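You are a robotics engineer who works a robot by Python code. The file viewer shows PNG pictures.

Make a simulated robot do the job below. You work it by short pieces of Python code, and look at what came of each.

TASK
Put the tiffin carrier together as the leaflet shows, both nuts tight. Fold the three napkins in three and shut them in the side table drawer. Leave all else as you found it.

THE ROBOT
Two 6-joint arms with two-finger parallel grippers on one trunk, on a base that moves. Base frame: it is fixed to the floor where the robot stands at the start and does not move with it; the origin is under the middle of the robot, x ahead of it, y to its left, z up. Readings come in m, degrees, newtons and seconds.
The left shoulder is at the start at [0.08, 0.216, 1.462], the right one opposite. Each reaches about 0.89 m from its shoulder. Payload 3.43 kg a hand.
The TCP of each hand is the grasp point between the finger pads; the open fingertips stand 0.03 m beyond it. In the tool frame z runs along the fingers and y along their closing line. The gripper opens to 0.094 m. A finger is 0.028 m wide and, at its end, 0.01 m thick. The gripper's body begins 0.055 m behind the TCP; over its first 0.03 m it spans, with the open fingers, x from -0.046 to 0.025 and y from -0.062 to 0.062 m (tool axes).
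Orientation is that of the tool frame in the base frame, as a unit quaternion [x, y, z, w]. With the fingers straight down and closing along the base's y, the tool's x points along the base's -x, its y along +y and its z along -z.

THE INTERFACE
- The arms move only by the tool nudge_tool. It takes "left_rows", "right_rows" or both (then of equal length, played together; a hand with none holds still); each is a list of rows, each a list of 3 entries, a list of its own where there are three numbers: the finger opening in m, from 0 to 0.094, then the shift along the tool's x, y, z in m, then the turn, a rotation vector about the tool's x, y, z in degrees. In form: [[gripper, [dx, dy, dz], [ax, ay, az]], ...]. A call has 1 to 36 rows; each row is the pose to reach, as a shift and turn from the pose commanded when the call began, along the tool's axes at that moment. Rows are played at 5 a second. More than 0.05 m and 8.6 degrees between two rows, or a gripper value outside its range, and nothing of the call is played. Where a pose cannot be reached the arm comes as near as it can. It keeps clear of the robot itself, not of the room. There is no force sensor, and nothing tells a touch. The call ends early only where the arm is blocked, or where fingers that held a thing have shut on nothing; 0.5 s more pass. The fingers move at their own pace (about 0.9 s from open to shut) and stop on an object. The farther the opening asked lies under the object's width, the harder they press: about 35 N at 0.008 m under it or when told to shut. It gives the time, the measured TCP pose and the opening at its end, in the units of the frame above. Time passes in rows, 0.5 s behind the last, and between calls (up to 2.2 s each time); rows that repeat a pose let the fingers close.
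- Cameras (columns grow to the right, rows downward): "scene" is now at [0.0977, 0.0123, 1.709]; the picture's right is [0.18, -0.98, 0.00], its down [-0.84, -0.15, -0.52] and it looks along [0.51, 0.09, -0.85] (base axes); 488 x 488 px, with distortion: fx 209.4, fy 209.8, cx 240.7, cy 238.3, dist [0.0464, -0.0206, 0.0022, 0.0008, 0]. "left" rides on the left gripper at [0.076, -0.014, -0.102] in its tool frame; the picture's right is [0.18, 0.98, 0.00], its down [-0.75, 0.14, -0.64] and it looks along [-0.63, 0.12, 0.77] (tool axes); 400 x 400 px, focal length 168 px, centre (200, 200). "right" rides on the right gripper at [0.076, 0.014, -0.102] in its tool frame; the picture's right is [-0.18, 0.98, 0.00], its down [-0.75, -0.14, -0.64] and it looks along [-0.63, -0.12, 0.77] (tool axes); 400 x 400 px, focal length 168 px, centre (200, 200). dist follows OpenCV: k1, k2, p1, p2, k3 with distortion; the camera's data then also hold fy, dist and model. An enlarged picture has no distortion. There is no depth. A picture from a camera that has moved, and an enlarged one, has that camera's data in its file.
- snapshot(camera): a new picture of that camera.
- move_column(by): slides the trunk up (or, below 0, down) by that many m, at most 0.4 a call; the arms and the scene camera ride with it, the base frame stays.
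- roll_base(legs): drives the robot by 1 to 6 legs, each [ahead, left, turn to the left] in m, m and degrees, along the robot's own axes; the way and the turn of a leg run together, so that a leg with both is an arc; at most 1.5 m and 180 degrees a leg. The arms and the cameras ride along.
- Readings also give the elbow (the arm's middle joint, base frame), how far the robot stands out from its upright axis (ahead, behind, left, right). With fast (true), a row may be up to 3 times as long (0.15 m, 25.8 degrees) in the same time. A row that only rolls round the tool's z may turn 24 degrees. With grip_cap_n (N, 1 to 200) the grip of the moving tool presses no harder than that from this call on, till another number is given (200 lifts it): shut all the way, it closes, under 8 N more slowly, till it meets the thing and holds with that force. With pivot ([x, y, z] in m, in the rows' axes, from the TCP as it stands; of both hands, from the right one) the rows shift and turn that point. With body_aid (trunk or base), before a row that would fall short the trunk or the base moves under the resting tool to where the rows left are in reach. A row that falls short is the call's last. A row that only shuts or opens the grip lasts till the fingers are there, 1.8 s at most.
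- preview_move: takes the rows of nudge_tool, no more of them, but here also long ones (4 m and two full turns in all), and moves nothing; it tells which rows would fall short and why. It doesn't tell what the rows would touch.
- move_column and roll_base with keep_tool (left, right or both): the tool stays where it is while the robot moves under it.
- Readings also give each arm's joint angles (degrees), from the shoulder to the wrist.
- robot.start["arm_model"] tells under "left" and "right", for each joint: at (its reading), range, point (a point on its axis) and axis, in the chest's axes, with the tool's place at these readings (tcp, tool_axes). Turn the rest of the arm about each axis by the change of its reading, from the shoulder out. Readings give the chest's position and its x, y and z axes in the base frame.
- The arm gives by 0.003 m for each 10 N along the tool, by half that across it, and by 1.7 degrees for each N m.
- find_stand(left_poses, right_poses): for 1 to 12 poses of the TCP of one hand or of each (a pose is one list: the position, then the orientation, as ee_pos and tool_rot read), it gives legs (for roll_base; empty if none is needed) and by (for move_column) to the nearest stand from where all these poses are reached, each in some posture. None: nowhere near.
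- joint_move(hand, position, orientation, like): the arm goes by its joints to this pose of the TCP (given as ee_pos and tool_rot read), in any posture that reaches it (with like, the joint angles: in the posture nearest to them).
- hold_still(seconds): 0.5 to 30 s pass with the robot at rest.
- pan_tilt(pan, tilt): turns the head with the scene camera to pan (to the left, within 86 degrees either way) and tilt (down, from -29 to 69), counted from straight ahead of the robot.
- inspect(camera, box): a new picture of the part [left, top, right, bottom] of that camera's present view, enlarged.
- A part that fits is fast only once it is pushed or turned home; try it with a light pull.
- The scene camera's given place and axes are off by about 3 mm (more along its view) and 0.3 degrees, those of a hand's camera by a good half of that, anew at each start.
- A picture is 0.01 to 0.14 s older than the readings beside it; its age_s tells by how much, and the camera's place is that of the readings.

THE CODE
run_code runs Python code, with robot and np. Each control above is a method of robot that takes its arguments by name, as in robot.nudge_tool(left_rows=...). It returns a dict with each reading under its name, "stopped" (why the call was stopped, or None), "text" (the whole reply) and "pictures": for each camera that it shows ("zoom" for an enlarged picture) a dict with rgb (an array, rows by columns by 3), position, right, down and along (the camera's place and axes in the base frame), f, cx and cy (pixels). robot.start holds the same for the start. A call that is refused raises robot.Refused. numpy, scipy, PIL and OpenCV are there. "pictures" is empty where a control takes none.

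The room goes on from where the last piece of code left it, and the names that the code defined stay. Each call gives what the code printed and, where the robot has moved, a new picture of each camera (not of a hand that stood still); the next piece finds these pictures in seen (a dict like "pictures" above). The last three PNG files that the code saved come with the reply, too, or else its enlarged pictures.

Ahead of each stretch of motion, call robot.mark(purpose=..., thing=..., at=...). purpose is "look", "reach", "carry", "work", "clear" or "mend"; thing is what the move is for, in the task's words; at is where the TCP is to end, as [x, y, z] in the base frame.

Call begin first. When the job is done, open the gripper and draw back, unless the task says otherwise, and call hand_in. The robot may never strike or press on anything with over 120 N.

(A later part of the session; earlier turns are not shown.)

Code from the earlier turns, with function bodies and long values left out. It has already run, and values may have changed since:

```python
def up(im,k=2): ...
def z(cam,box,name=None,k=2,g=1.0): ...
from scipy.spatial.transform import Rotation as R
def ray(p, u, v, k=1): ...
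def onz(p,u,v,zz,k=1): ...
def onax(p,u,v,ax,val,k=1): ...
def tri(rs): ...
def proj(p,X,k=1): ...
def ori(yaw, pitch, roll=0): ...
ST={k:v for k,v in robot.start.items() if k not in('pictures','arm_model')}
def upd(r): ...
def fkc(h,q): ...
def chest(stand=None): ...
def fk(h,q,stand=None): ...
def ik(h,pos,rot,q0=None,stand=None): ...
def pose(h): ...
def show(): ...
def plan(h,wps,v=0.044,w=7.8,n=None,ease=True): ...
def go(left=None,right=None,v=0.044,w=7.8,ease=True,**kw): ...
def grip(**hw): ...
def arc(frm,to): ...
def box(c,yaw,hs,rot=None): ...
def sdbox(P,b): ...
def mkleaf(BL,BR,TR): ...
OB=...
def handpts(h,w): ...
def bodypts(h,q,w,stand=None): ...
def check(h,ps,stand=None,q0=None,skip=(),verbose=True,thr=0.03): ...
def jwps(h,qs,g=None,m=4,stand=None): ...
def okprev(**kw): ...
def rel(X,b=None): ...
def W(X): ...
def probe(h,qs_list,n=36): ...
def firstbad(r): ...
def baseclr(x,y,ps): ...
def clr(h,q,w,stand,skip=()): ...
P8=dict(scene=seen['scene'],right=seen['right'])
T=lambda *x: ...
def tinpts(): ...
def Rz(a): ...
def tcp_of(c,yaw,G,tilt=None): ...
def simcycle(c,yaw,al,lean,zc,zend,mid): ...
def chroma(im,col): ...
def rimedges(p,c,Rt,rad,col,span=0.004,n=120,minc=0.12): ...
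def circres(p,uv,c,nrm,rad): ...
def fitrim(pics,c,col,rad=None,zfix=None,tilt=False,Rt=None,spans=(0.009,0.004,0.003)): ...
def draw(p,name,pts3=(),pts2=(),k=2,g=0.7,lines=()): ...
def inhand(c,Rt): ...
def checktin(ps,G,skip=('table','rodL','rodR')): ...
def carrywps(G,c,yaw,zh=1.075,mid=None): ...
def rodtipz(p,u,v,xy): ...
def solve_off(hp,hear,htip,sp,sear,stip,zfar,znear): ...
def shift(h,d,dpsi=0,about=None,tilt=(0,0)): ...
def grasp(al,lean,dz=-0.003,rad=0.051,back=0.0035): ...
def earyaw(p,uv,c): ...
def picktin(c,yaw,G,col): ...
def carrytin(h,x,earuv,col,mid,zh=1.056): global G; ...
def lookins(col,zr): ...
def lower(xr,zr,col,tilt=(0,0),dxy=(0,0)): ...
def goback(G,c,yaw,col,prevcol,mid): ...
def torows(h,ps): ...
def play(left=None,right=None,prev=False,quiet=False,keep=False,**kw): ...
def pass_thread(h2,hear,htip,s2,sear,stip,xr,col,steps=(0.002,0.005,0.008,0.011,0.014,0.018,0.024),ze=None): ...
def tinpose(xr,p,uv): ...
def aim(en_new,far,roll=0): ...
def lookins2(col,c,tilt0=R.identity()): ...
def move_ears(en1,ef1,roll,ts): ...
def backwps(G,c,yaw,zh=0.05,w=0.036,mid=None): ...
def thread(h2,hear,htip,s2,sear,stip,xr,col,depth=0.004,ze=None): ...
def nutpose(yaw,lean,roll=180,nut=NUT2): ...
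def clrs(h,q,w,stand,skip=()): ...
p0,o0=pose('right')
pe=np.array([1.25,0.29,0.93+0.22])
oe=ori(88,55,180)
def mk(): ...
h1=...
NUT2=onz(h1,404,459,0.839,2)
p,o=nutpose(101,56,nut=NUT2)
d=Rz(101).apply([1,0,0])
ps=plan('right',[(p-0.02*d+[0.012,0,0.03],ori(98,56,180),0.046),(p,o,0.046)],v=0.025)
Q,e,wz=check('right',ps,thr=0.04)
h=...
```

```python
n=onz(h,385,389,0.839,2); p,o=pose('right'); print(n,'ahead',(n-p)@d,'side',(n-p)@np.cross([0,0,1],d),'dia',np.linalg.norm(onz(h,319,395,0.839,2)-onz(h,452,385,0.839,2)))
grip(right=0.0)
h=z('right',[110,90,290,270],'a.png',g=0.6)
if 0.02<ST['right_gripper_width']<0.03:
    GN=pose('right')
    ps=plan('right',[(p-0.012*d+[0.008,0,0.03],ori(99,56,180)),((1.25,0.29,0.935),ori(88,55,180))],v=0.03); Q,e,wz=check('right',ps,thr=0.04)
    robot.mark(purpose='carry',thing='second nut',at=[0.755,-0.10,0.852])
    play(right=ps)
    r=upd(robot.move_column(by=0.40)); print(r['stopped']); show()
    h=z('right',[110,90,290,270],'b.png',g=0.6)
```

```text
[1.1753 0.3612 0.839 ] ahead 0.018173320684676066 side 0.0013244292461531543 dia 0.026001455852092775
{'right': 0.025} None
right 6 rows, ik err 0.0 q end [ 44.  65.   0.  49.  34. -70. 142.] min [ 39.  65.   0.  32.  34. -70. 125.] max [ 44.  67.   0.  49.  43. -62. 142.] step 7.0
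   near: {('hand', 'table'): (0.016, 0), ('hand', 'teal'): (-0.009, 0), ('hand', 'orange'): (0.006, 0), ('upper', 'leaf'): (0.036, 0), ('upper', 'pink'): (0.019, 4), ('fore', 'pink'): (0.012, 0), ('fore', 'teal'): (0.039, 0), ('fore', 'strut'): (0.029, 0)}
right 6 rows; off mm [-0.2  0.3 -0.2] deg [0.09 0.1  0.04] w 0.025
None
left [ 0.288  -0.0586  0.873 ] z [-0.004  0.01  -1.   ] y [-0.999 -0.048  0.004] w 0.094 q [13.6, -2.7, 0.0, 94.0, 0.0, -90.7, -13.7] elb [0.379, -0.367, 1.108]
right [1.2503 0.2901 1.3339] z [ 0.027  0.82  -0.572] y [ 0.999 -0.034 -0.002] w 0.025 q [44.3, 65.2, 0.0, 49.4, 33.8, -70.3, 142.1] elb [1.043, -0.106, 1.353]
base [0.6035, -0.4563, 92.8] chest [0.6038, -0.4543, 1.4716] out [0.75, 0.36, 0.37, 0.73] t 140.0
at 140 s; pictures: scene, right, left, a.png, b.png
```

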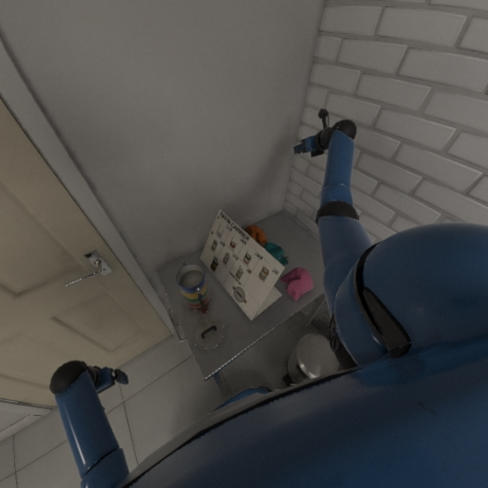

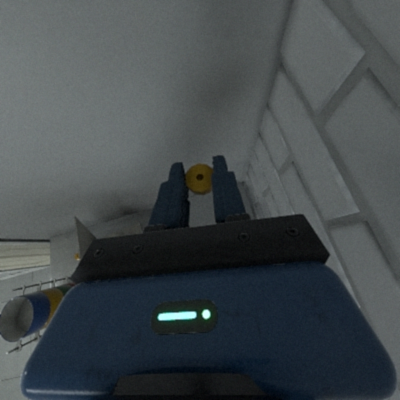

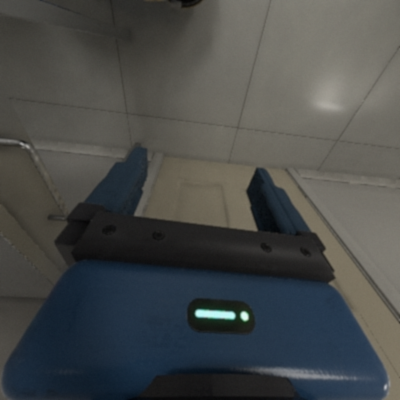

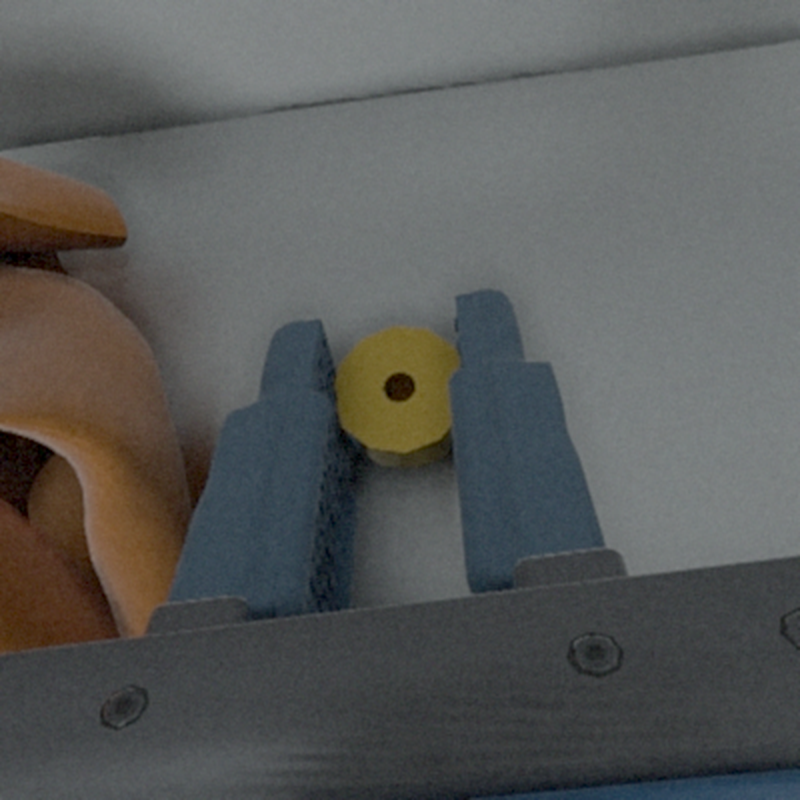

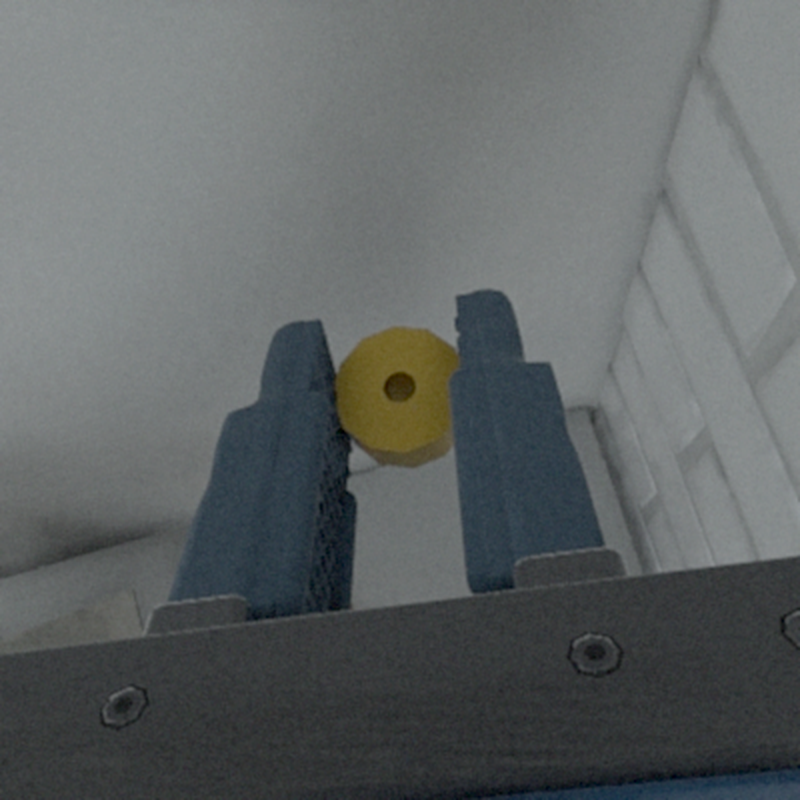

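```python
NS=np.array([0.752,-0.098,0.839])
yaw=118
pn=np.r_[NS[:2]-Rz(yaw).apply([0.018,0,0])[:2],0.8512]; on=Rz(yaw-100.8)*GN[1]
wps=[((1.02,0.20,1.27),ori(98,56,180)),((0.81,0.03,1.13),ori(110,56,180)),(pn+[0.004,0.008,0.09],on),(pn+[0,0,0.012],on)]
ps=plan('right',wps)+[(pn+[0,0,0.004],on,0),(pn+[0,0,0.0003],on,0)]; Q,e,wz=check('right',ps,thr=0.05); okprev(right=ps)
print(Q[::2].round(0))
```

```text
right 24 rows, ik err 0.0 q end [ 17. -32.   0.  95.  70. -36.  88.] min [ 15. -37.   0.  58.  27. -89.  88.] max [ 43.  61.   0. 135.  70. -36. 157.] step 12.0
   near: {('hand', 'table'): (0.003, 23)}
24 rows: right hand would fall short: row 17, 18, 19, 20, 21, 22, 23, 24 (row 17: the arm would meet the robot's body; short by 0.012 m and 0.0 degrees; no clear posture reaches the last pose from here; it does with the base 0.1 m ahead and 0.0 to the left; it does with the tool turned by [12.0, 0.0, -9.0] degrees about the base axes; with body_aid the robot looks for a place from which the rows are in reach)
[[ 43.  61.   0.  58.  33. -74. 145.]
 [ 40.  48.   0.  80.  32. -82. 150.]
 [ 36.  38.   0.  97.  31. -86. 154.]
 [ 32.  27.   0. 110.  31. -88. 156.]
 [ 27.  16.   0. 122.  29. -88. 157.]
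 [ 22.   5.   0. 130.  28. -84. 156.]
 [ 17.  -9.   0. 135.  27. -76. 153.]
 [ 15. -22.   0. 134.  31. -65. 144.]
 [ 16. -33.   0. 129.  40. -54. 129.]
 [ 18. -37.   0. 117.  52. -46. 111.]
 [ 17. -34.   0. 102.  64. -38.  95.]
 [ 17. -32.   0.  96.  69. -37.  89.]]
at 140 s; pictures: scene
```

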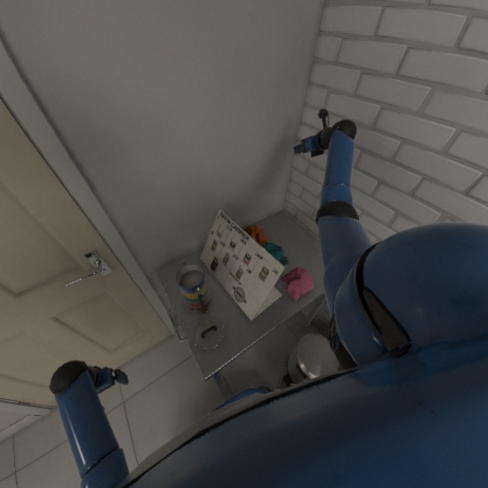

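```python
OB['lid']=box((0.656,-0.039,0.843),6,(0.034,0.006,0.023))
for ns,yaw in[((0.745,0.0),104),((0.75,0.02),104),((0.755,-0.03),102),((0.74,-0.085),106),((0.755,0.0),100)]:
    NS=np.r_[ns,0.839]
    pn=np.r_[NS[:2]-Rz(yaw).apply([0.018,0,0])[:2],0.8512]; on=Rz(yaw-100.8)*GN[1]
    wps=[((1.0,0.22,1.27),ori(100,56,180)),((0.79,0.07,1.13),ori(106,56,180)),(pn+[0.0,0.004,0.09],on),(pn+[0,0,0.012],on)]
    ps=plan('right',wps)+[(pn+[0,0,0.004],on,0),(pn+[0,0,0.0003],on,0)]; print(ns,yaw);Q,e,wz=check('right',ps,thr=0.04); okprev(right=ps)
    q,e=ik('right',np.r_[ns,0.853],ori(96,0,0),[0,0,0,80,0,-80,0]); print('   top',q.round(0),clrs('right',q,0.045,None,skip=('lid',)))
```

```text
(0.745, 0.0) 104
right 23 rows, ik err 0.0 q end [ -5. -21.   0.  89.  24. -13. 153.] min [ -5. -26.   0.  57.  11. -87. 144.] max [ 43.  61.   0. 131.  33. -13. 167.] step 11.0
   near: {('hand', 'table'): (0.003, 22), ('hand', 'leaf'): (0.026, 22)}
23 rows: every row is in reach
   top [ -8.   3.   0.  84.  -0. -87.   5.] {'hand-leaf': 0.039, 'hand-rodR': 0.023, 'hand-stack': 0.037}
(0.75, 0.02) 104
right 23 rows, ik err 0.0 q end [ -3. -18.   0.  87.  29. -14. 147.] min [ -3. -23.   0.  57.  13. -87. 144.] max [ 43.  61.   0. 131.  33. -14. 164.] step 11.0
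   near: {('hand', 'table'): (0.003, 22), ('hand', 'leaf'): (0.019, 22), ('hand', 'lid'): (0.034, 22), ('hand', 'stack'): (0.039, 16)}
23 rows: every row is in reach
   top [ -7.   6.   0.  80.  -0. -86.   4.] {'hand-leaf': 0.03, 'hand-rodR': 0.021, 'hand-stack': 0.017, 'fore-stack': 0.036}
(0.755, -0.03) 102
right 24 rows, ik err 0.0 q end [ -5. -26.   0.  92.  19. -10. 159.] min [ -5. -31.   0.  57.   8. -87. 144.] max [ 43.  61.   0. 131.  33. -10. 170.] step 11.0
   near: {('hand', 'table'): (0.003, 23)}
24 rows: every row is in reach
   top [ -7.  -2.   0.  90.  -0. -88.   4.] {'hand-leaf': 0.035}
(0.74, -0.085) 106
right 24 rows, ik err 0.0 q end [-11. -32.   0.  95.  19.  -6. 160.] min [-11. -39.   0.  57.   8. -87. 144.] max [ 43.  61.   0. 132.  33.  -6. 171.] step 11.0
   near: {('hand', 'table'): (0.003, 23)}
24 rows: every row is in reach
   top [-12. -10.   0.  98.  -0. -88.   9.] {}
(0.755, 0.0) 100
right 23 rows, ik err 0.0033 q end [ -6. -22.   0.  89.   7. -11. 172.] min [ -6. -26.   0.  57.   7. -87. 144.] max [ 43.  61.   0. 131.  33. -11. 172.] step 11.0
   near: {('hand', 'table'): (0.003, 22), ('hand', 'leaf'): (0.024, 22)}
23 rows: every row is in reach
   top [ -7.   3.   0.  84.  -0. -87.   3.] {'hand-leaf': 0.029, 'hand-rodR': 0.031, 'hand-stack': 0.037}
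at 140 s; pictures: scene
```

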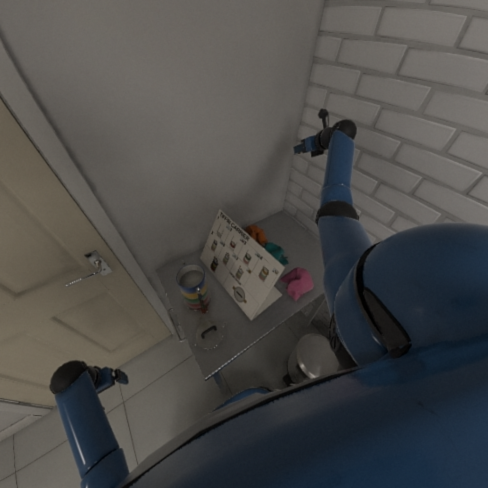

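```python
NS=np.array([0.745,-0.072,0.839]); yaw=107
pn=np.r_[NS[:2]-Rz(yaw).apply([0.018,0,0])[:2],0.8512]; on=Rz(yaw-100.8)*GN[1]
wps=[((1.0,0.22,1.27),ori(100,56,180)),((0.79,0.04,1.12),ori(107,56,180)),(pn+[0.0,0.004,0.09],on),(pn+[0,0,0.012],on)]
ps=plan('right',wps); Q,e,wz=check('right',ps,thr=0.04)
if okprev(right=ps):
    robot.mark(purpose='carry',thing='second nut',at=pn.tolist())
    play(right=ps)
    play(right=[(pn+[0,0,0.005],on,0),(pn+[0,0,0.001],on,0),(pn+[0,0,0.0],on,0)]); show()
    h=z('right',[110,90,290,270],'a.png',g=0.6)
    s=z('scene',[185,295,255,365],'b.png',g=0.6)
```

```text
right 22 rows, ik err 0.0 q end [ -5. -32.   0.  97.  40. -12. 136.] min [ -5. -37.   0.  57.  18. -87. 136.] max [ 43.  61.   0. 133.  40. -12. 159.] step 11.0
   near: {('hand', 'table'): (0.015, 21)}
22 rows: every row is in reach
right 22 rows; off mm [ 1.1 -0.8  0. ] deg [-0.12 -0.29 -0.15] w 0.025
right 3 rows; off mm [-0.3  0.3  0.3] deg [ 0.1   0.18 -0.1 ] w 0.025
left [ 0.2878 -0.0587  0.8737] z [-0.004  0.01  -1.   ] y [-0.999 -0.048  0.004] w 0.094 q [13.6, -2.7, 0.0, 94.1, 0.0, -90.8, -13.7] elb [0.379, -0.367, 1.108]
right [ 0.75   -0.0889  0.8515] z [-0.243  0.797 -0.553] y [ 0.957  0.291 -0.001] w 0.025 q [-4.9, -30.8, 0.0, 94.0, 46.9, -10.5, 128.5] elb [0.836, -0.517, 1.141]
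base [0.6035, -0.4563, 92.8] chest [0.6035, -0.4546, 1.4716] out [0.46, 0.36, 0.37, 0.33] t 145.7
at 146 s; pictures: scene, right, a.png, b.png
```

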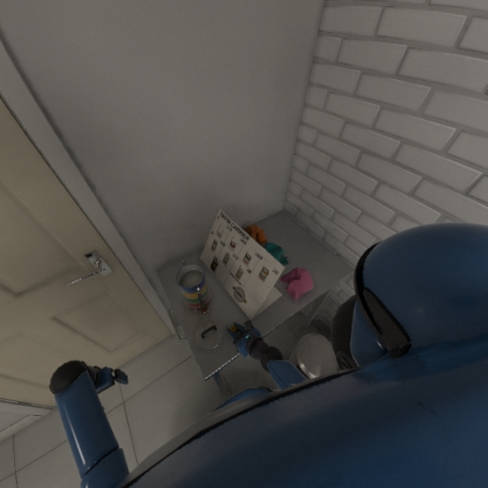

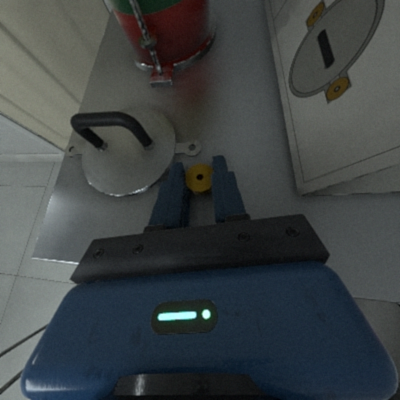

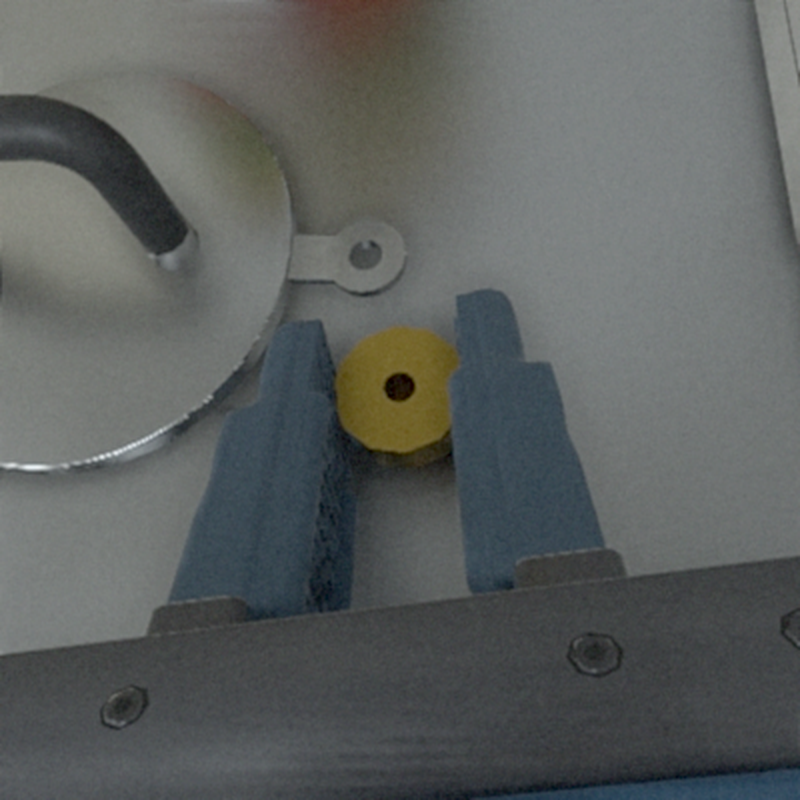

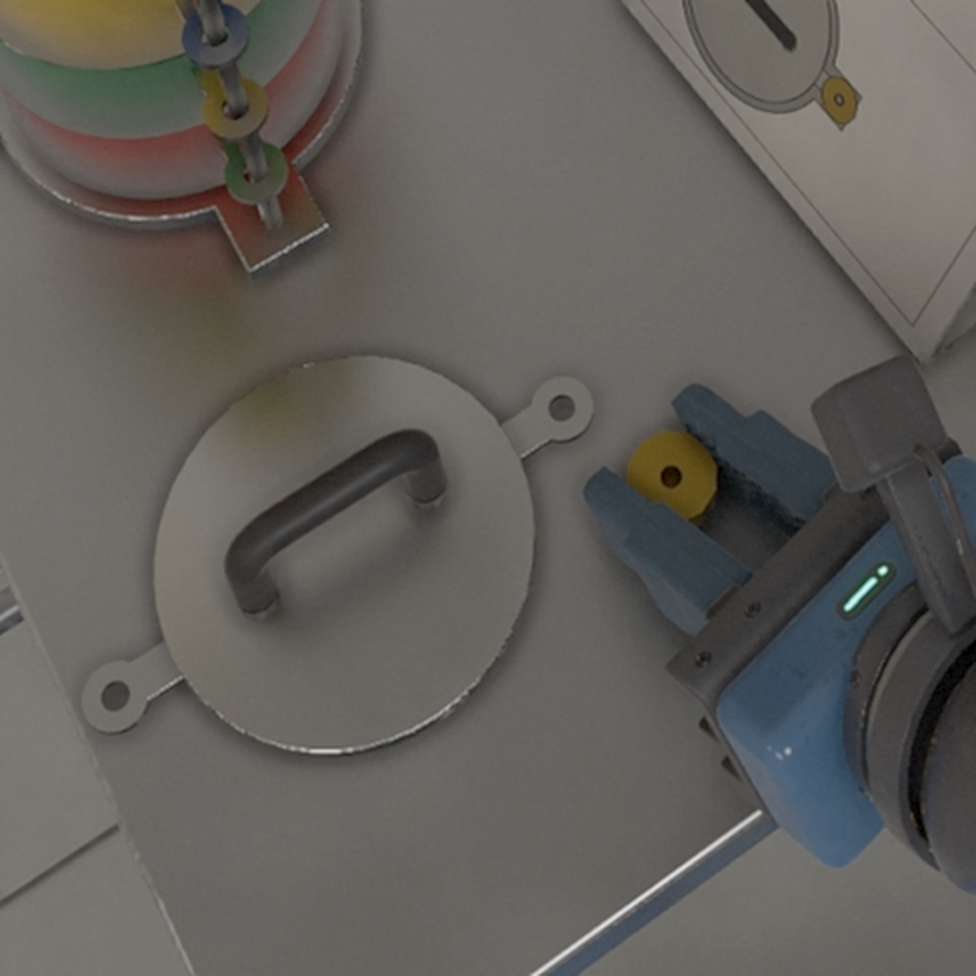

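```python
hl=z('right',[55,70,215,230],'a.png',g=0.6)
sl_=s
```

```text
at 146 s; pictures: a.png
```

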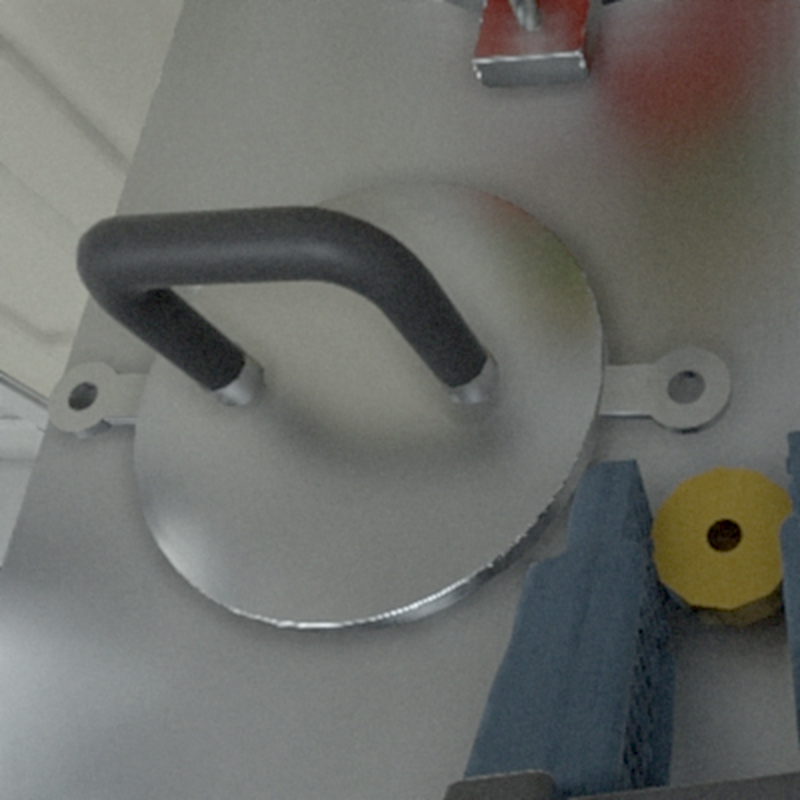

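```python
for zz in(0.823,0.825,0.827):
    a=onz(hl,83,396,zz,2);b=onz(hl,686,386,zz,2);print(zz,a,b,np.linalg.norm(a-b))
print(T((hl,83,396),(sl_,115,695)),T((hl,686,386),(sl_,562,407)))
a=onz(hl,83,396,0.8235,2);b=onz(hl,686,386,0.8235,2); u=(b-a)/np.linalg.norm(b-a); nrm=np.cross([0,0,1],u); cl=(a+b)/2
def onpl(p,uu,vv,c,n):
    o,d=ray(p,uu,vv,2); return o+d*((c-o)@n)/(d@n)
for nm,px in dict(postLbot=(240,385),postRbot=(473,383),barmid=(230,245),barTop=(230,208),postR_out=(480,325),postR_in=(425,345),postL_out=(150,345),postL_in=(205,315),cornerR=(365,250),cornerL=(110,265)).items():
    X=onpl(hl,*px,cl,nrm); print(nm,round((X-cl)@u,4),round(X[2],4))
print(cl,np.degrees(np.arctan2(u[1],u[0])))
```

```text
0.823 [ 0.5851 -0.0489  0.823 ] [ 0.7282 -0.0332  0.823 ] 0.14391387643322714
0.825 [ 0.5878 -0.0499  0.825 ] [ 0.7289 -0.0344  0.825 ] 0.14196382390703155
0.827 [ 0.5904 -0.0509  0.827 ] [ 0.7295 -0.0356  0.827 ] 0.14001377138083607
(array([ 0.5819, -0.0466,  0.8207]), [0.0009700447144078756, 0.0009700447144078723]) (array([ 0.729 , -0.0321,  0.8237]), [0.001550009312450541, 0.001550009312450485])
postLbot -0.0281 0.8267
postRbot 0.0264 0.8259
barmid 0.0019 0.8671
barTop 0.0081 0.8748
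postR_out 0.0365 0.8445
postR_in 0.0225 0.839
postL_out -0.0373 0.8414
postL_in -0.0173 0.8499
cornerR 0.0253 0.8646
cornerL -0.0247 0.8639
[ 0.6571 -0.0413  0.8235] 6.264319449870742
at 146 s; pictures: none, as the robot has not moved
```

```python
a=onz(hl,83,396,0.8197,2);b=onz(hl,686,386,0.8197,2); cl=(a+b)/2; yl=np.degrees(np.arctan2(*(b-a)[1::-1])); print(cl,yl,np.linalg.norm(a-b))
pl=np.r_[cl[:2],0.859]; ol=ori(yl+90,0,0)
p0,o0=pose('right')
q1,e1=ik('right',p0+[0,0.0,0.045],o0); q2,e2=ik('right',pl+[0,0,0.06],ol,[-20,0,0,90,0,-90,20]); print(q1.round(0),q2.round(0),e1,e2)
wj=[]
for t in(0.25,0.5,0.75,1.0):
    pp,Rm,_=fk('right',q1*(1-t)+q2*t); wj.append((np.r_[pp[:2],max(pp[2],0.915)],R.from_matrix(Rm),0.04+0.05*t)); print(wj[-1][0])
def mk(): return plan('right',[(p0+[0,0,0.035],o0,0.04)]+wj)
OB['nutS']=box((0.745,-0.072,0.83),0,(0.013,0.013,0.01))
ps=mk(); Q,e,wz=check('right',ps,thr=0.04)
if okprev(right=ps):
    robot.mark(purpose='clear',thing='second nut',at=(p0+[0,0,0.035]).tolist())
    grip(right=0.04)
    robot.mark(purpose='reach',thing='lid',at=pl.tolist())
    play(right=mk()); show()
    h=z('right',[60,0,340,280],'a.png',g=0.6)
```

```text
[ 0.654  -0.0391  0.8197] 6.26431944987075 0.14713146310144962
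[ -5. -34.   0. 105.  28. -16. 147.] [-23.   1.   0.  98.  -0. -99.  20.] 5.153560805215283e-11 1.1153885453537453e-11
[ 0.7035 -0.0662  0.915 ]
[ 0.675  -0.0532  0.915 ]
[ 0.6609 -0.0445  0.915 ]
[ 0.654  -0.0391  0.919 ]
right 25 rows, ik err 0.0 q end [-23.   1.   0.  98.  -0. -99.  20.] min [-23. -34.   0.  98.  -0. -99.  20.] max [ -5.   1.   0. 111.  35. -13. 143.] step 7.0
   near: {('hand', 'table'): (0.027, 0), ('hand', 'lid'): (0.012, 18), ('hand', 'nutS'): (0.007, 0)}
25 rows: every row is in reach
{'right': 0.0398} None
right 25 rows; off mm [ 0.5 -0.2  0.1] deg [ 0.24  0.09 -0.26] w 0.0901
left [ 0.2877 -0.0588  0.8737] z [-0.004  0.01  -1.   ] y [-0.999 -0.048  0.004] w 0.094 q [13.6, -2.7, 0.0, 94.1, -0.1, -90.8, -13.7] elb [0.379, -0.367, 1.108]
right [ 0.6545 -0.0393  0.9191] z [-0.002  0.004 -1.   ] y [-0.995 -0.105  0.001] w 0.0901 q [-23.4, 0.7, 0.0, 98.5, 0.0, -98.9, 20.2] elb [0.796, -0.327, 1.11]
base [0.6035, -0.4563, 92.8] chest [0.6033, -0.4547, 1.4716] out [0.46, 0.36, 0.37, 0.33] t 151.8
at 152 s; pictures: scene, right, a.png
```

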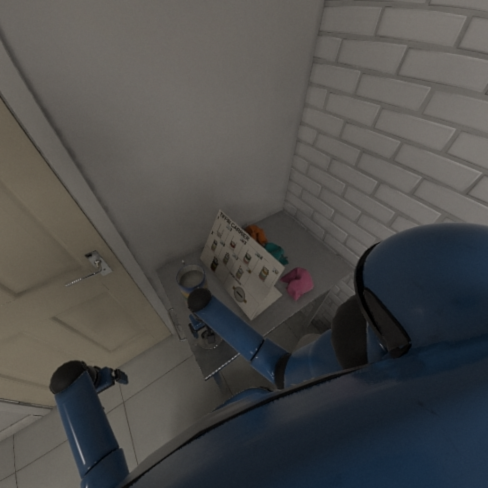

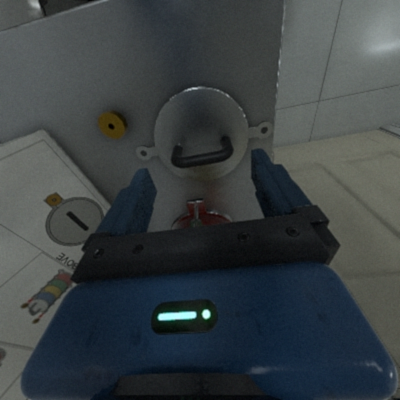

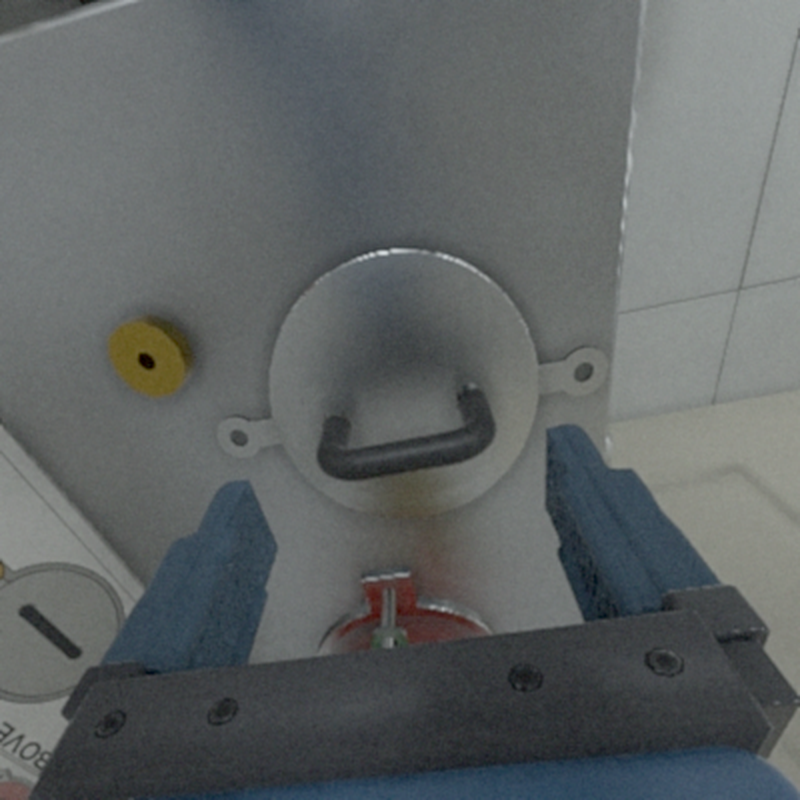

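```python
for zz in(0.819,0.821,0.823):
    a=onz(h,584,371,zz,2);b=onz(h,238,437,zz,2);print(zz,a,b,np.linalg.norm(a-b))
print(T((h,584,371),(hl,83,396)),T((h,238,437),(hl,686,386)),'nut',onz(h,146,360,0.838,2))
a=onz(h,584,371,0.821,2);b=onz(h,238,437,0.821,2); cl=(a+b)/2; yl=np.degrees(np.arctan2(*(b-a)[1::-1])); print(cl,yl)
NSm=onz(h,146,360,0.838,2)
pl=np.r_[cl[:2],0.860]; ol=ori(yl+90,0,0)
ps=plan('right',[(pl+[0,0,0.03],ol,0.088),(pl,ol,0.086)],v=0.025); check('right',ps,skip=('lid',))
play(right=ps)
robot.nudge_tool(right_rows=[[0.0,[0,0,0],[0,0,0]]],grip_cap_n=45) if False else None
grip(right=0.05)
h=z('right',[60,30,340,310],'a.png',g=0.6); show()
```

```text
0.819 [ 0.5805 -0.0466  0.819 ] [ 0.7284 -0.0302  0.819 ] 0.1488476516135862
0.821 [ 0.5812 -0.0473  0.821 ] [ 0.7276 -0.031   0.821 ] 0.14736731693816518
0.823 [ 0.5819 -0.048   0.823 ] [ 0.7269 -0.0319  0.823 ] 0.14588698226274402
(array([ 0.5807, -0.0469,  0.8196]), [0.00015871446631053176, 0.00015871446631057027]) (array([ 0.7275, -0.0314,  0.8209]), [0.00038783981096845836, 0.00038783981096863926]) nut [ 0.7453 -0.0698  0.838 ]
[ 0.6544 -0.0392  0.821 ] 6.316615096998132
right 4 rows, ik err 0.0 q end [-23.   1.   0.  87.   0. -88.  20.] min [-23.   1.   0.  87.  -0. -97.  20.] max [-23.   1.   0.  96.   0. -88.  20.] step 4.0
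   near: {('hand', 'table'): (0.01, 3), ('hand', 'nutS'): (0.026, 2)}
right 4 rows; off mm [-0.9 -0.1 -0.2] deg [-0.31 -0.18  0.33] w 0.087
{'right': 0.0679} None
left [ 0.2877 -0.0588  0.8737] z [-0.004  0.01  -1.   ] y [-0.999 -0.048  0.004] w 0.094 q [13.6, -2.7, 0.0, 94.1, 0.0, -90.8, -13.7] elb [0.379, -0.367, 1.108]
right [ 0.6534 -0.0392  0.8595] z [ 0.003 -0.005 -1.   ] y [-0.994 -0.113 -0.003] w 0.0679 q [-23.6, 1.7, 0.0, 86.7, 0.0, -88.7, 19.8] elb [0.794, -0.322, 1.111]
base [0.6035, -0.4563, 92.8] chest [0.6034, -0.4547, 1.4715] out [0.46, 0.36, 0.37, 0.33] t 153.7
at 154 s; pictures: scene, right, a.png
```

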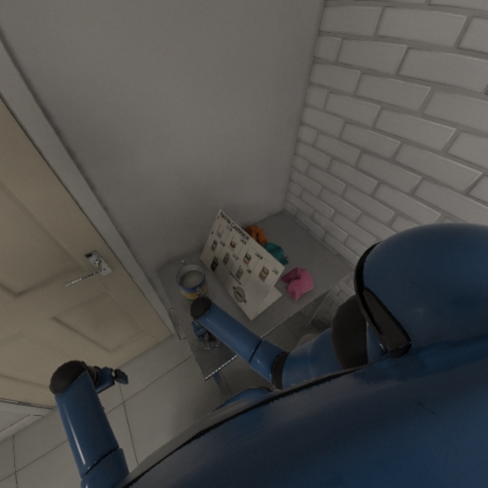

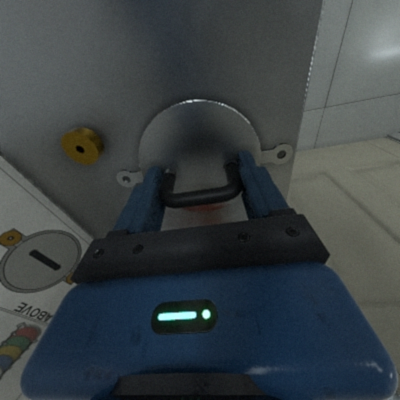

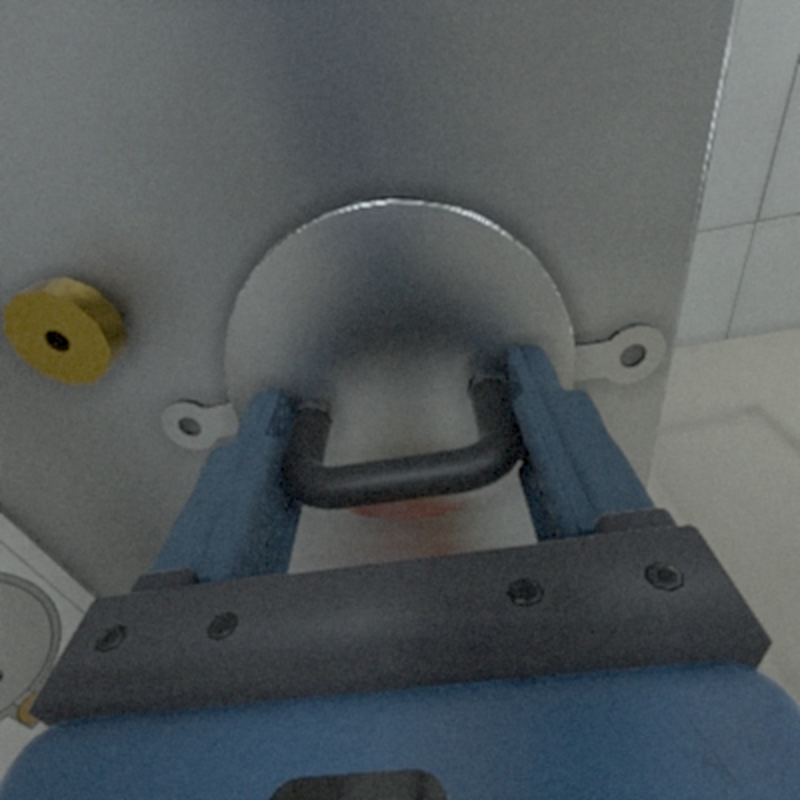

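```python
a=onz(h,632,354,0.8205,2);b=onz(h,189,425,0.8205,2); cl=(a+b)/2; yl=np.degrees(np.arctan2(*(b-a)[1::-1])); print(a,b,np.linalg.norm(a-b),cl,yl)
GL=inhand(cl,Rz(yl)); print(GL[0])
FcL=np.array([0.6637,0.1335,0]); fyL=95.5
way=[(cl+[0,0,0.05],yl),(cl+[0.0,0.0,0.19],yl+30),(np.r_[(cl[:2]*0.5+FcL[:2]*0.5),1.068],yl+65),(FcL+[0,0,1.052],fyL)]
ps=plan('right',[tcp_of(c,y,GL) for c,y in way]); Q,e,wz=check('right',ps,thr=0.04,skip=('lid',))
a_=np.linspace(0,2*np.pi,16); LP=np.r_[np.c_[0.057*np.cos(a_),0.057*np.sin(a_),np.full(16,-0.004)],[[0.084,0,-0.003],[-0.084,0,-0.003],[0.074,0.01,-0.003],[0.074,-0.01,-0.003]]]
print('lid clearance',min(sdbox((r*GL[1].inv()).apply(LP)+p-(r*GL[1].inv()).apply(GL[0]),OB[n]).min() for p,r,g in ps for n in('rodR','rodL','stack')))
if okprev(right=ps):
    robot.mark(purpose='carry',thing='lid',at=ps[-1][0].tolist())
    play(right=ps); show()
    hA=z('right',[95,145,165,215],'a.png',g=0.7); hB=z('right',[245,115,315,185],'b.png',g=0.7)
    sC=z('scene',[170,255,225,310],'c.png',g=0.6)
```

```text
[ 0.5825 -0.0466  0.8205] [ 0.7285 -0.0309  0.8205] 0.14682698078566167 [ 0.6555 -0.0388  0.8205] 6.146510749095755
[-0.0021 -0.0002  0.039 ]
right 15 rows, ik err 0.0466 q end [ -14.   30.    0.   87.   -0. -115.  -79.] min [ -24.    1.    0.   87.   -0. -115.  -79.] max [-14.  30.   0. 120.  -0. -93.  20.] step 9.0
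   near: {('hand', 'table'): (0.032, 0), ('hand', 'rodR'): (0.024, 11)}
lid clearance 0.02303086610161819
15 rows: right hand would fall short: row 5, 6, 7, 8, 9, 10, 11, 12, 13, 14, 15 (row 5: joint 5 at its end (1 is at the shoulder); short by 0.015 m and 4.0 degrees; no clear posture reaches the last pose from here; it does with the base -0.071 m ahead and 0.071 to the left; it does with the tool turned by [15.0, 1.0, 0.0] degrees about the base axes; with body_aid the robot looks for a place from which the rows are in reach)
at 154 s; pictures: scene
```

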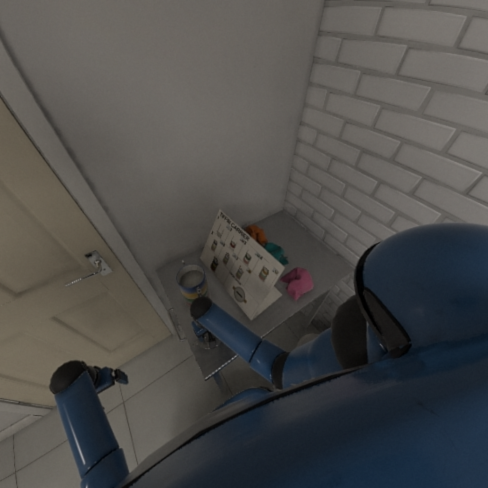

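```python
def q6for(h,st,p):
    c,Rc=chest(st); S=c+Rc@np.array([0.0797,0.2157 if h=='left' else -0.2157,0]); w=np.array(p)+[0,0,0.205]-S
    d=np.linalg.norm(w); L1=np.hypot(0.0197,0.3638); L2=0.3196
    if d>L1+L2-0.002: return None
    el=np.degrees(np.arctan2(w[2],np.hypot(w[0],w[1]))); a=np.degrees(np.arccos((L2*L2+d*d-L1*L1)/(2*L2*d)))
    return round(-(90+el+a+5.5-5.5),0), round(np.hypot(w[0],w[1]),2)
print(q6for('right',(0.6034,-0.4547,92.8,1.4716),pose('right')[0]),ST['right_joint angles'])
pts=dict(lid=(0.6637,0.1335,1.09),near=(0.671,0.06,1.075),far=(0.6566,0.207,1.075),nutS=(0.745,-0.07,0.853),nut1=(0.678,0.282,0.853))
for st in[(0.6034,-0.4547,92.8,1.4716),(0.6034,-0.4547,92.8,1.506),(0.55,-0.50,92.8,1.506),(0.50,-0.48,85,1.506),(0.3,-0.25,45,1.506),(0.15,-0.05,10,1.506),(0.18,-0.1,20,1.506),(0.2,-0.15,30,1.506)]:
    print(st)
    for h_ in('right','left'): print('   ',h_,{k:q6for(h_,st,p) for k,p in pts.items()})
```

```text
(np.float64(-82.0), np.float64(0.36)) [-23.6, 1.7, 0.0, 86.7, 0.0, -88.7, 19.8]
(0.6034, -0.4547, 92.8, 1.4716)
    right {'lid': (np.float64(-111.0), np.float64(0.52)), 'near': (np.float64(-115.0), np.float64(0.45)), 'far': (np.float64(-98.0), np.float64(0.59)), 'nutS': (np.float64(-81.0), np.float64(0.3)), 'nut1': None}
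    left {'lid': (np.float64(-101.0), np.float64(0.59)), 'near': (np.float64(-107.0), np.float64(0.53)), 'far': (np.float64(-80.0), np.float64(0.65)), 'nutS': (np.float64(-73.0), np.float64(0.48)), 'nut1': None}
(0.6034, -0.4547, 92.8, 1.506)
    right {'lid': (np.float64(-105.0), np.float64(0.52)), 'near': (np.float64(-110.0), np.float64(0.45)), 'far': (np.float64(-93.0), np.float64(0.59)), 'nutS': (np.float64(-75.0), np.float64(0.3)), 'nut1': None}
    left {'lid': (np.float64(-96.0), np.float64(0.59)), 'near': (np.float64(-102.0), np.float64(0.53)), 'far': None, 'nutS': (np.float64(-64.0), np.float64(0.48)), 'nut1': None}
(0.55, -0.5, 92.8, 1.506)
    right {'lid': (np.float64(-102.0), np.float64(0.55)), 'near': (np.float64(-107.0), np.float64(0.48)), 'far': (np.float64(-84.0), np.float64(0.63)), 'nutS': (np.float64(-75.0), np.float64(0.34)), 'nut1': None}
    left {'lid': None, 'near': (np.float64(-92.0), np.float64(0.6)), 'far': None, 'nutS': None, 'nut1': None}
(0.5, -0.48, 85, 1.506)
    right {'lid': (np.float64(-101.0), np.float64(0.56)), 'near': (np.float64(-107.0), np.float64(0.48)), 'far': (np.float64(-83.0), np.float64(0.63)), 'nutS': (np.float64(-74.0), np.float64(0.35)), 'nut1': None}
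    left {'lid': (np.float64(-84.0), np.float64(0.64)), 'near': (np.float64(-95.0), np.float64(0.58)), 'far': None, 'nutS': None, 'nut1': None}
(0.3, -0.25, 45, 1.506)
    right {'lid': (np.float64(-107.0), np.float64(0.5)), 'near': (np.float64(-110.0), np.float64(0.44)), 'far': (np.float64(-96.0), np.float64(0.57)), 'nutS': (np.float64(-74.0), np.float64(0.36)), 'nut1': None}
    left {'lid': (np.float64(-108.0), np.float64(0.49)), 'near': (np.float64(-107.0), np.float64(0.48)), 'far': (np.float64(-104.0), np.float64(0.52)), 'nutS': None, 'nut1': None}
(0.15, -0.05, 10, 1.506)
    right {'lid': (np.float64(-102.0), np.float64(0.55)), 'near': (np.float64(-104.0), np.float64(0.51)), 'far': (np.float64(-91.0), np.float64(0.6)), 'nutS': (np.float64(-56.0), np.float64(0.51)), 'nut1': None}
    left {'lid': (np.float64(-110.0), np.float64(0.47)), 'near': (np.float64(-106.0), np.float64(0.49)), 'far': (np.float64(-108.0), np.float64(0.47)), 'nutS': None, 'nut1': (np.float64(-60.0), np.float64(0.5))}
(0.18, -0.1, 20, 1.506)
    right {'lid': (np.float64(-104.0), np.float64(0.53)), 'near': (np.float64(-107.0), np.float64(0.48)), 'far': (np.float64(-94.0), np.float64(0.58)), 'nutS': (np.float64(-67.0), np.float64(0.46)), 'nut1': None}
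    left {'lid': (np.float64(-109.0), np.float64(0.48)), 'near': (np.float64(-106.0), np.float64(0.49)), 'far': (np.float64(-107.0), np.float64(0.48)), 'nutS': None, 'nut1': None}
(0.2, -0.15, 30, 1.506)
    right {'lid': (np.float64(-106.0), np.float64(0.52)), 'near': (np.float64(-109.0), np.float64(0.46)), 'far': (np.float64(-96.0), np.float64(0.58)), 'nutS': (np.float64(-70.0), np.float64(0.43)), 'nut1': None}
    left {'lid': (np.float64(-107.0), np.float64(0.51)), 'near': (np.float64(-104.0), np.float64(0.51)), 'far': (np.float64(-104.0), np.float64(0.51)), 'nutS': None, 'nut1': None}
at 154 s; pictures: none, as the robot has not moved
```

```python
st=(0.6034,-0.4547,92.8,1.506)
def tl(a,dirn=112): return R.from_rotvec(np.radians(a)*Rz(dirn-90).apply([1,0,0]))
c0=cl+[0,0,0.0345]
way=[(c0+[0,-0.003,0.06],yl+12,2),(cl+[0.0,0.0,0.19],yl+38,11),(np.r_[(cl[:2]*0.5+FcL[:2]*0.5),1.062],yl+68,11),(FcL+[0,0,1.051],fyL,0)]
wps=[tcp_of(c,y,GL,tl(t)) for c,y,t in way]
q=np.array(ST['right_joint angles'])
for p,o in wps: q,e=ik('right',p,o,q,st); print(q.round(0),round(e,4))
robot.mark(purpose='carry',thing='lid',at=wps[-1][0].tolist())
r=upd(robot.move_column(by=0.035)); print(r['stopped'],ST['chest position'],ST['trunk travel left (down, up)'])
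ps=plan('right',wps); Q,e,wz=check('right',ps,thr=0.04,skip=('lid',))
print('lid clearance',min(sdbox((r*GL[1].inv()).apply(LP)+p-(r*GL[1].inv()).apply(GL[0]),OB[n]).min() for p,r,g in ps for n in('rodR','rodL','stack')))
if okprev(right=ps):
    play(right=ps); show()
    hA=z('right',[95,145,165,215],'a.png',g=0.7); hB=z('right',[245,115,315,185],'b.png',g=0.7)
    sC=z('scene',[165,260,225,320],'c.png',g=0.6)
```

```text
[-24.  -1.   0. 100.  -0. -98.   8.] 0.0
[ -24.   -3.    0.  120.   -1. -106.  -18.] 0.0
[ -18.   11.    0.  112.   -0. -112.  -54.] 0.0
[ -14.   29.    0.   83.   -0. -112.  -79.] 0.0
None [0.6033, -0.4541, 1.5068] [-0.838, 0.002]
right 14 rows, ik err 0.0 q end [ -14.   29.    0.   83.   -0. -112.  -79.] min [ -24.   -4.    0.   83.   -1. -113.  -79.] max [-14.  29.   0. 121.   0. -92.  16.] step 9.0
   near: {('hand', 'rodR'): (0.037, 11)}
lid clearance 0.022077608416462845
14 rows: every row is in reach
right 14 rows; off mm [ 2.1 -1.7  0.9] deg [ 0.28  0.34 -0.34] w 0.0679
left [ 0.2876 -0.0589  0.9088] z [-0.004  0.01  -1.   ] y [-0.999 -0.048  0.004] w 0.094 q [13.6, -2.7, 0.0, 94.1, 0.0, -90.8, -13.7] elb [0.379, -0.367, 1.143]
right [0.6662 0.1297 1.0909] z [-0.     0.008 -1.   ] y [ 0.096 -0.995 -0.008] w 0.0679 q [-14.0, 28.8, 0.0, 84.1, -0.1, -112.4, -78.7] elb [0.755, -0.166, 1.207]
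base [0.6035, -0.4563, 92.8] chest [0.6035, -0.4545, 1.5068] out [0.63, 0.36, 0.37, 0.33] t 158.1
at 158 s; pictures: scene, right, left, a.png, b.png, c.png
```

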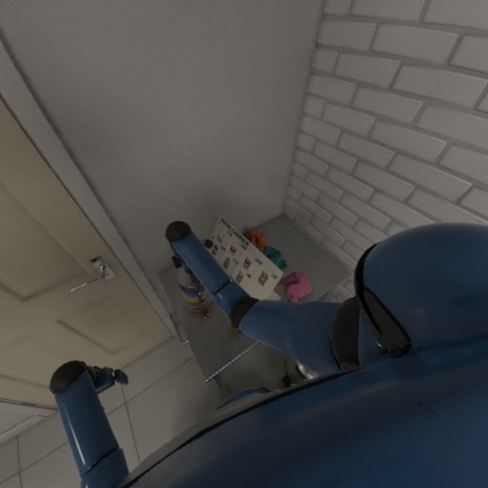

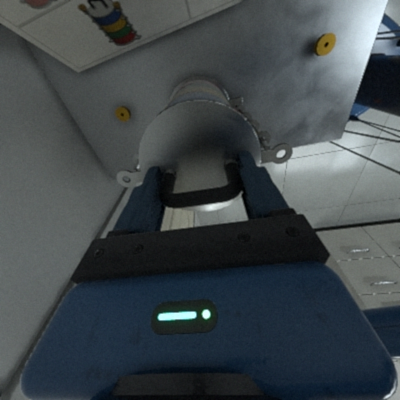

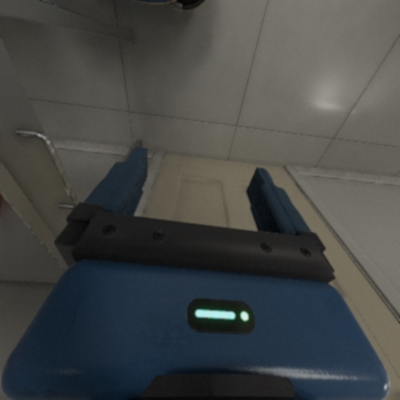

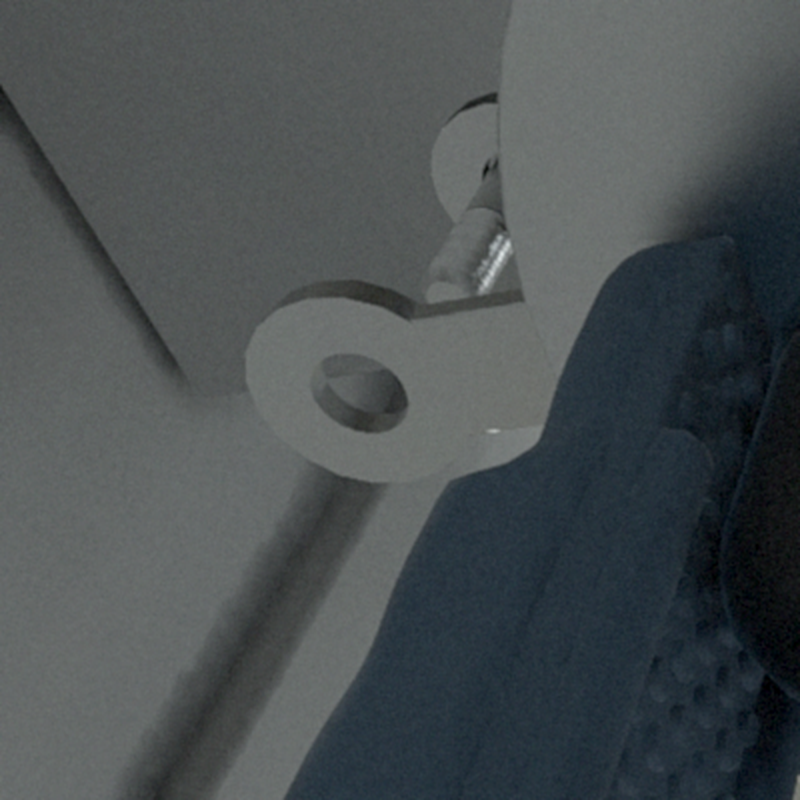

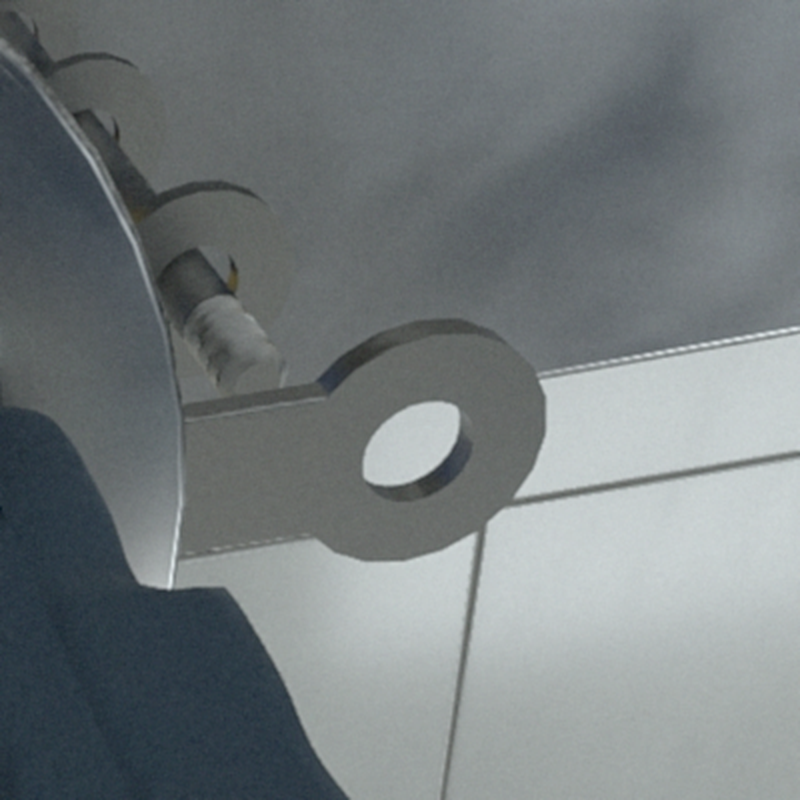

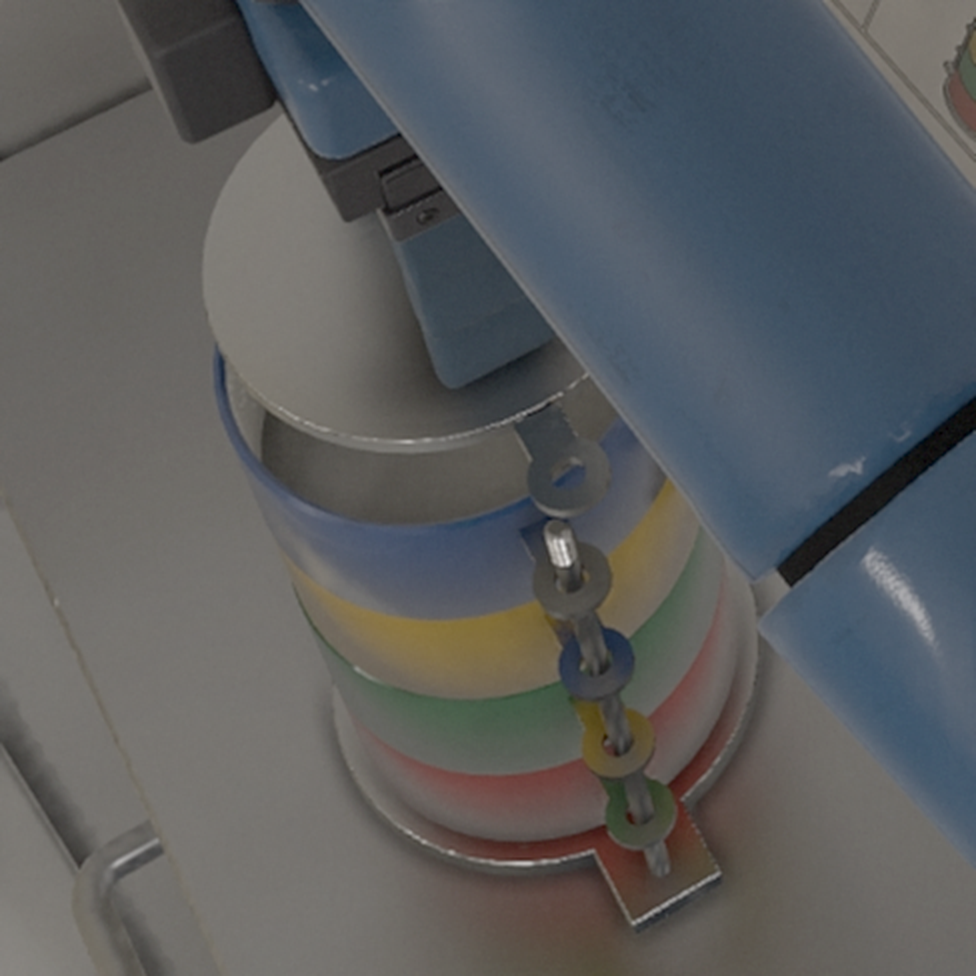

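```python
from scipy.optimize import brentq
def pair(pa,ua,pb,ub,L=0.1474):
    f=lambda zz:np.linalg.norm(onz(pa,*ua,zz,2)-onz(pb,*ub,zz,2))-L
    zz=brentq(f,0.95,1.1); return onz(pa,*ua,zz,2),onz(pb,*ub,zz,2)
def lidoff(hA,eA,tA,hB,eB,tB):
    ef,en=pair(hA,eA,hB,eB); tf,tn=pair(hA,tA,hB,tB)
    ang=lambda a,b:np.degrees(np.arctan2(*(a-b)[1::-1]))
    d=(tf+tn)/2-(ef+en)/2; dpsi=ang(tf,tn)-ang(ef,en)
    print('ears',ef,en,'tips',tf,tn,'d mm',(d*1000).round(1),'dpsi',round(dpsi,2)); return d,dpsi,(ef+en)/2
d,dpsi,m=lidoff(hA,(360,393),(447,297),hB,(417,451),(259,380))
print('scene near: ',onz(sC,559,528,1.0275,2)-onz(sC,568,472,1.0275-d[2],2))
p,o=shift('right',d+[0,0,0.007],dpsi,about=m,tilt=(-0.3,0))
p0,_=pose('right')
play(right=[(np.r_[p[:2],(p0[2]+p[2])/2],o,0.05),(p+[0,0,0.003],o,0.05),(p,o,0.05)])
hA=z('right',[95,145,165,215],'a.png',g=0.7); hB=z('right',[245,115,315,185],'b.png',g=0.7)
sC=z('scene',[183,277,213,307],'c.png',g=0.6)
```

```text
ears [0.6604 0.2051 1.0517] [0.674  0.0584 1.0517] tips [0.6543 0.2081 1.0245] [0.6684 0.0614 1.0245] d mm [ -5.8   3.  -27.2] dpsi 0.22
scene near:  [-0.0053  0.0029 -0.0272]
right 3 rows; off mm [-0.   0.3  0.2] deg [ 0.08 -0.24  0.12] w 0.0679
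at 159 s; pictures: scene, right, a.png, b.png, c.png
```

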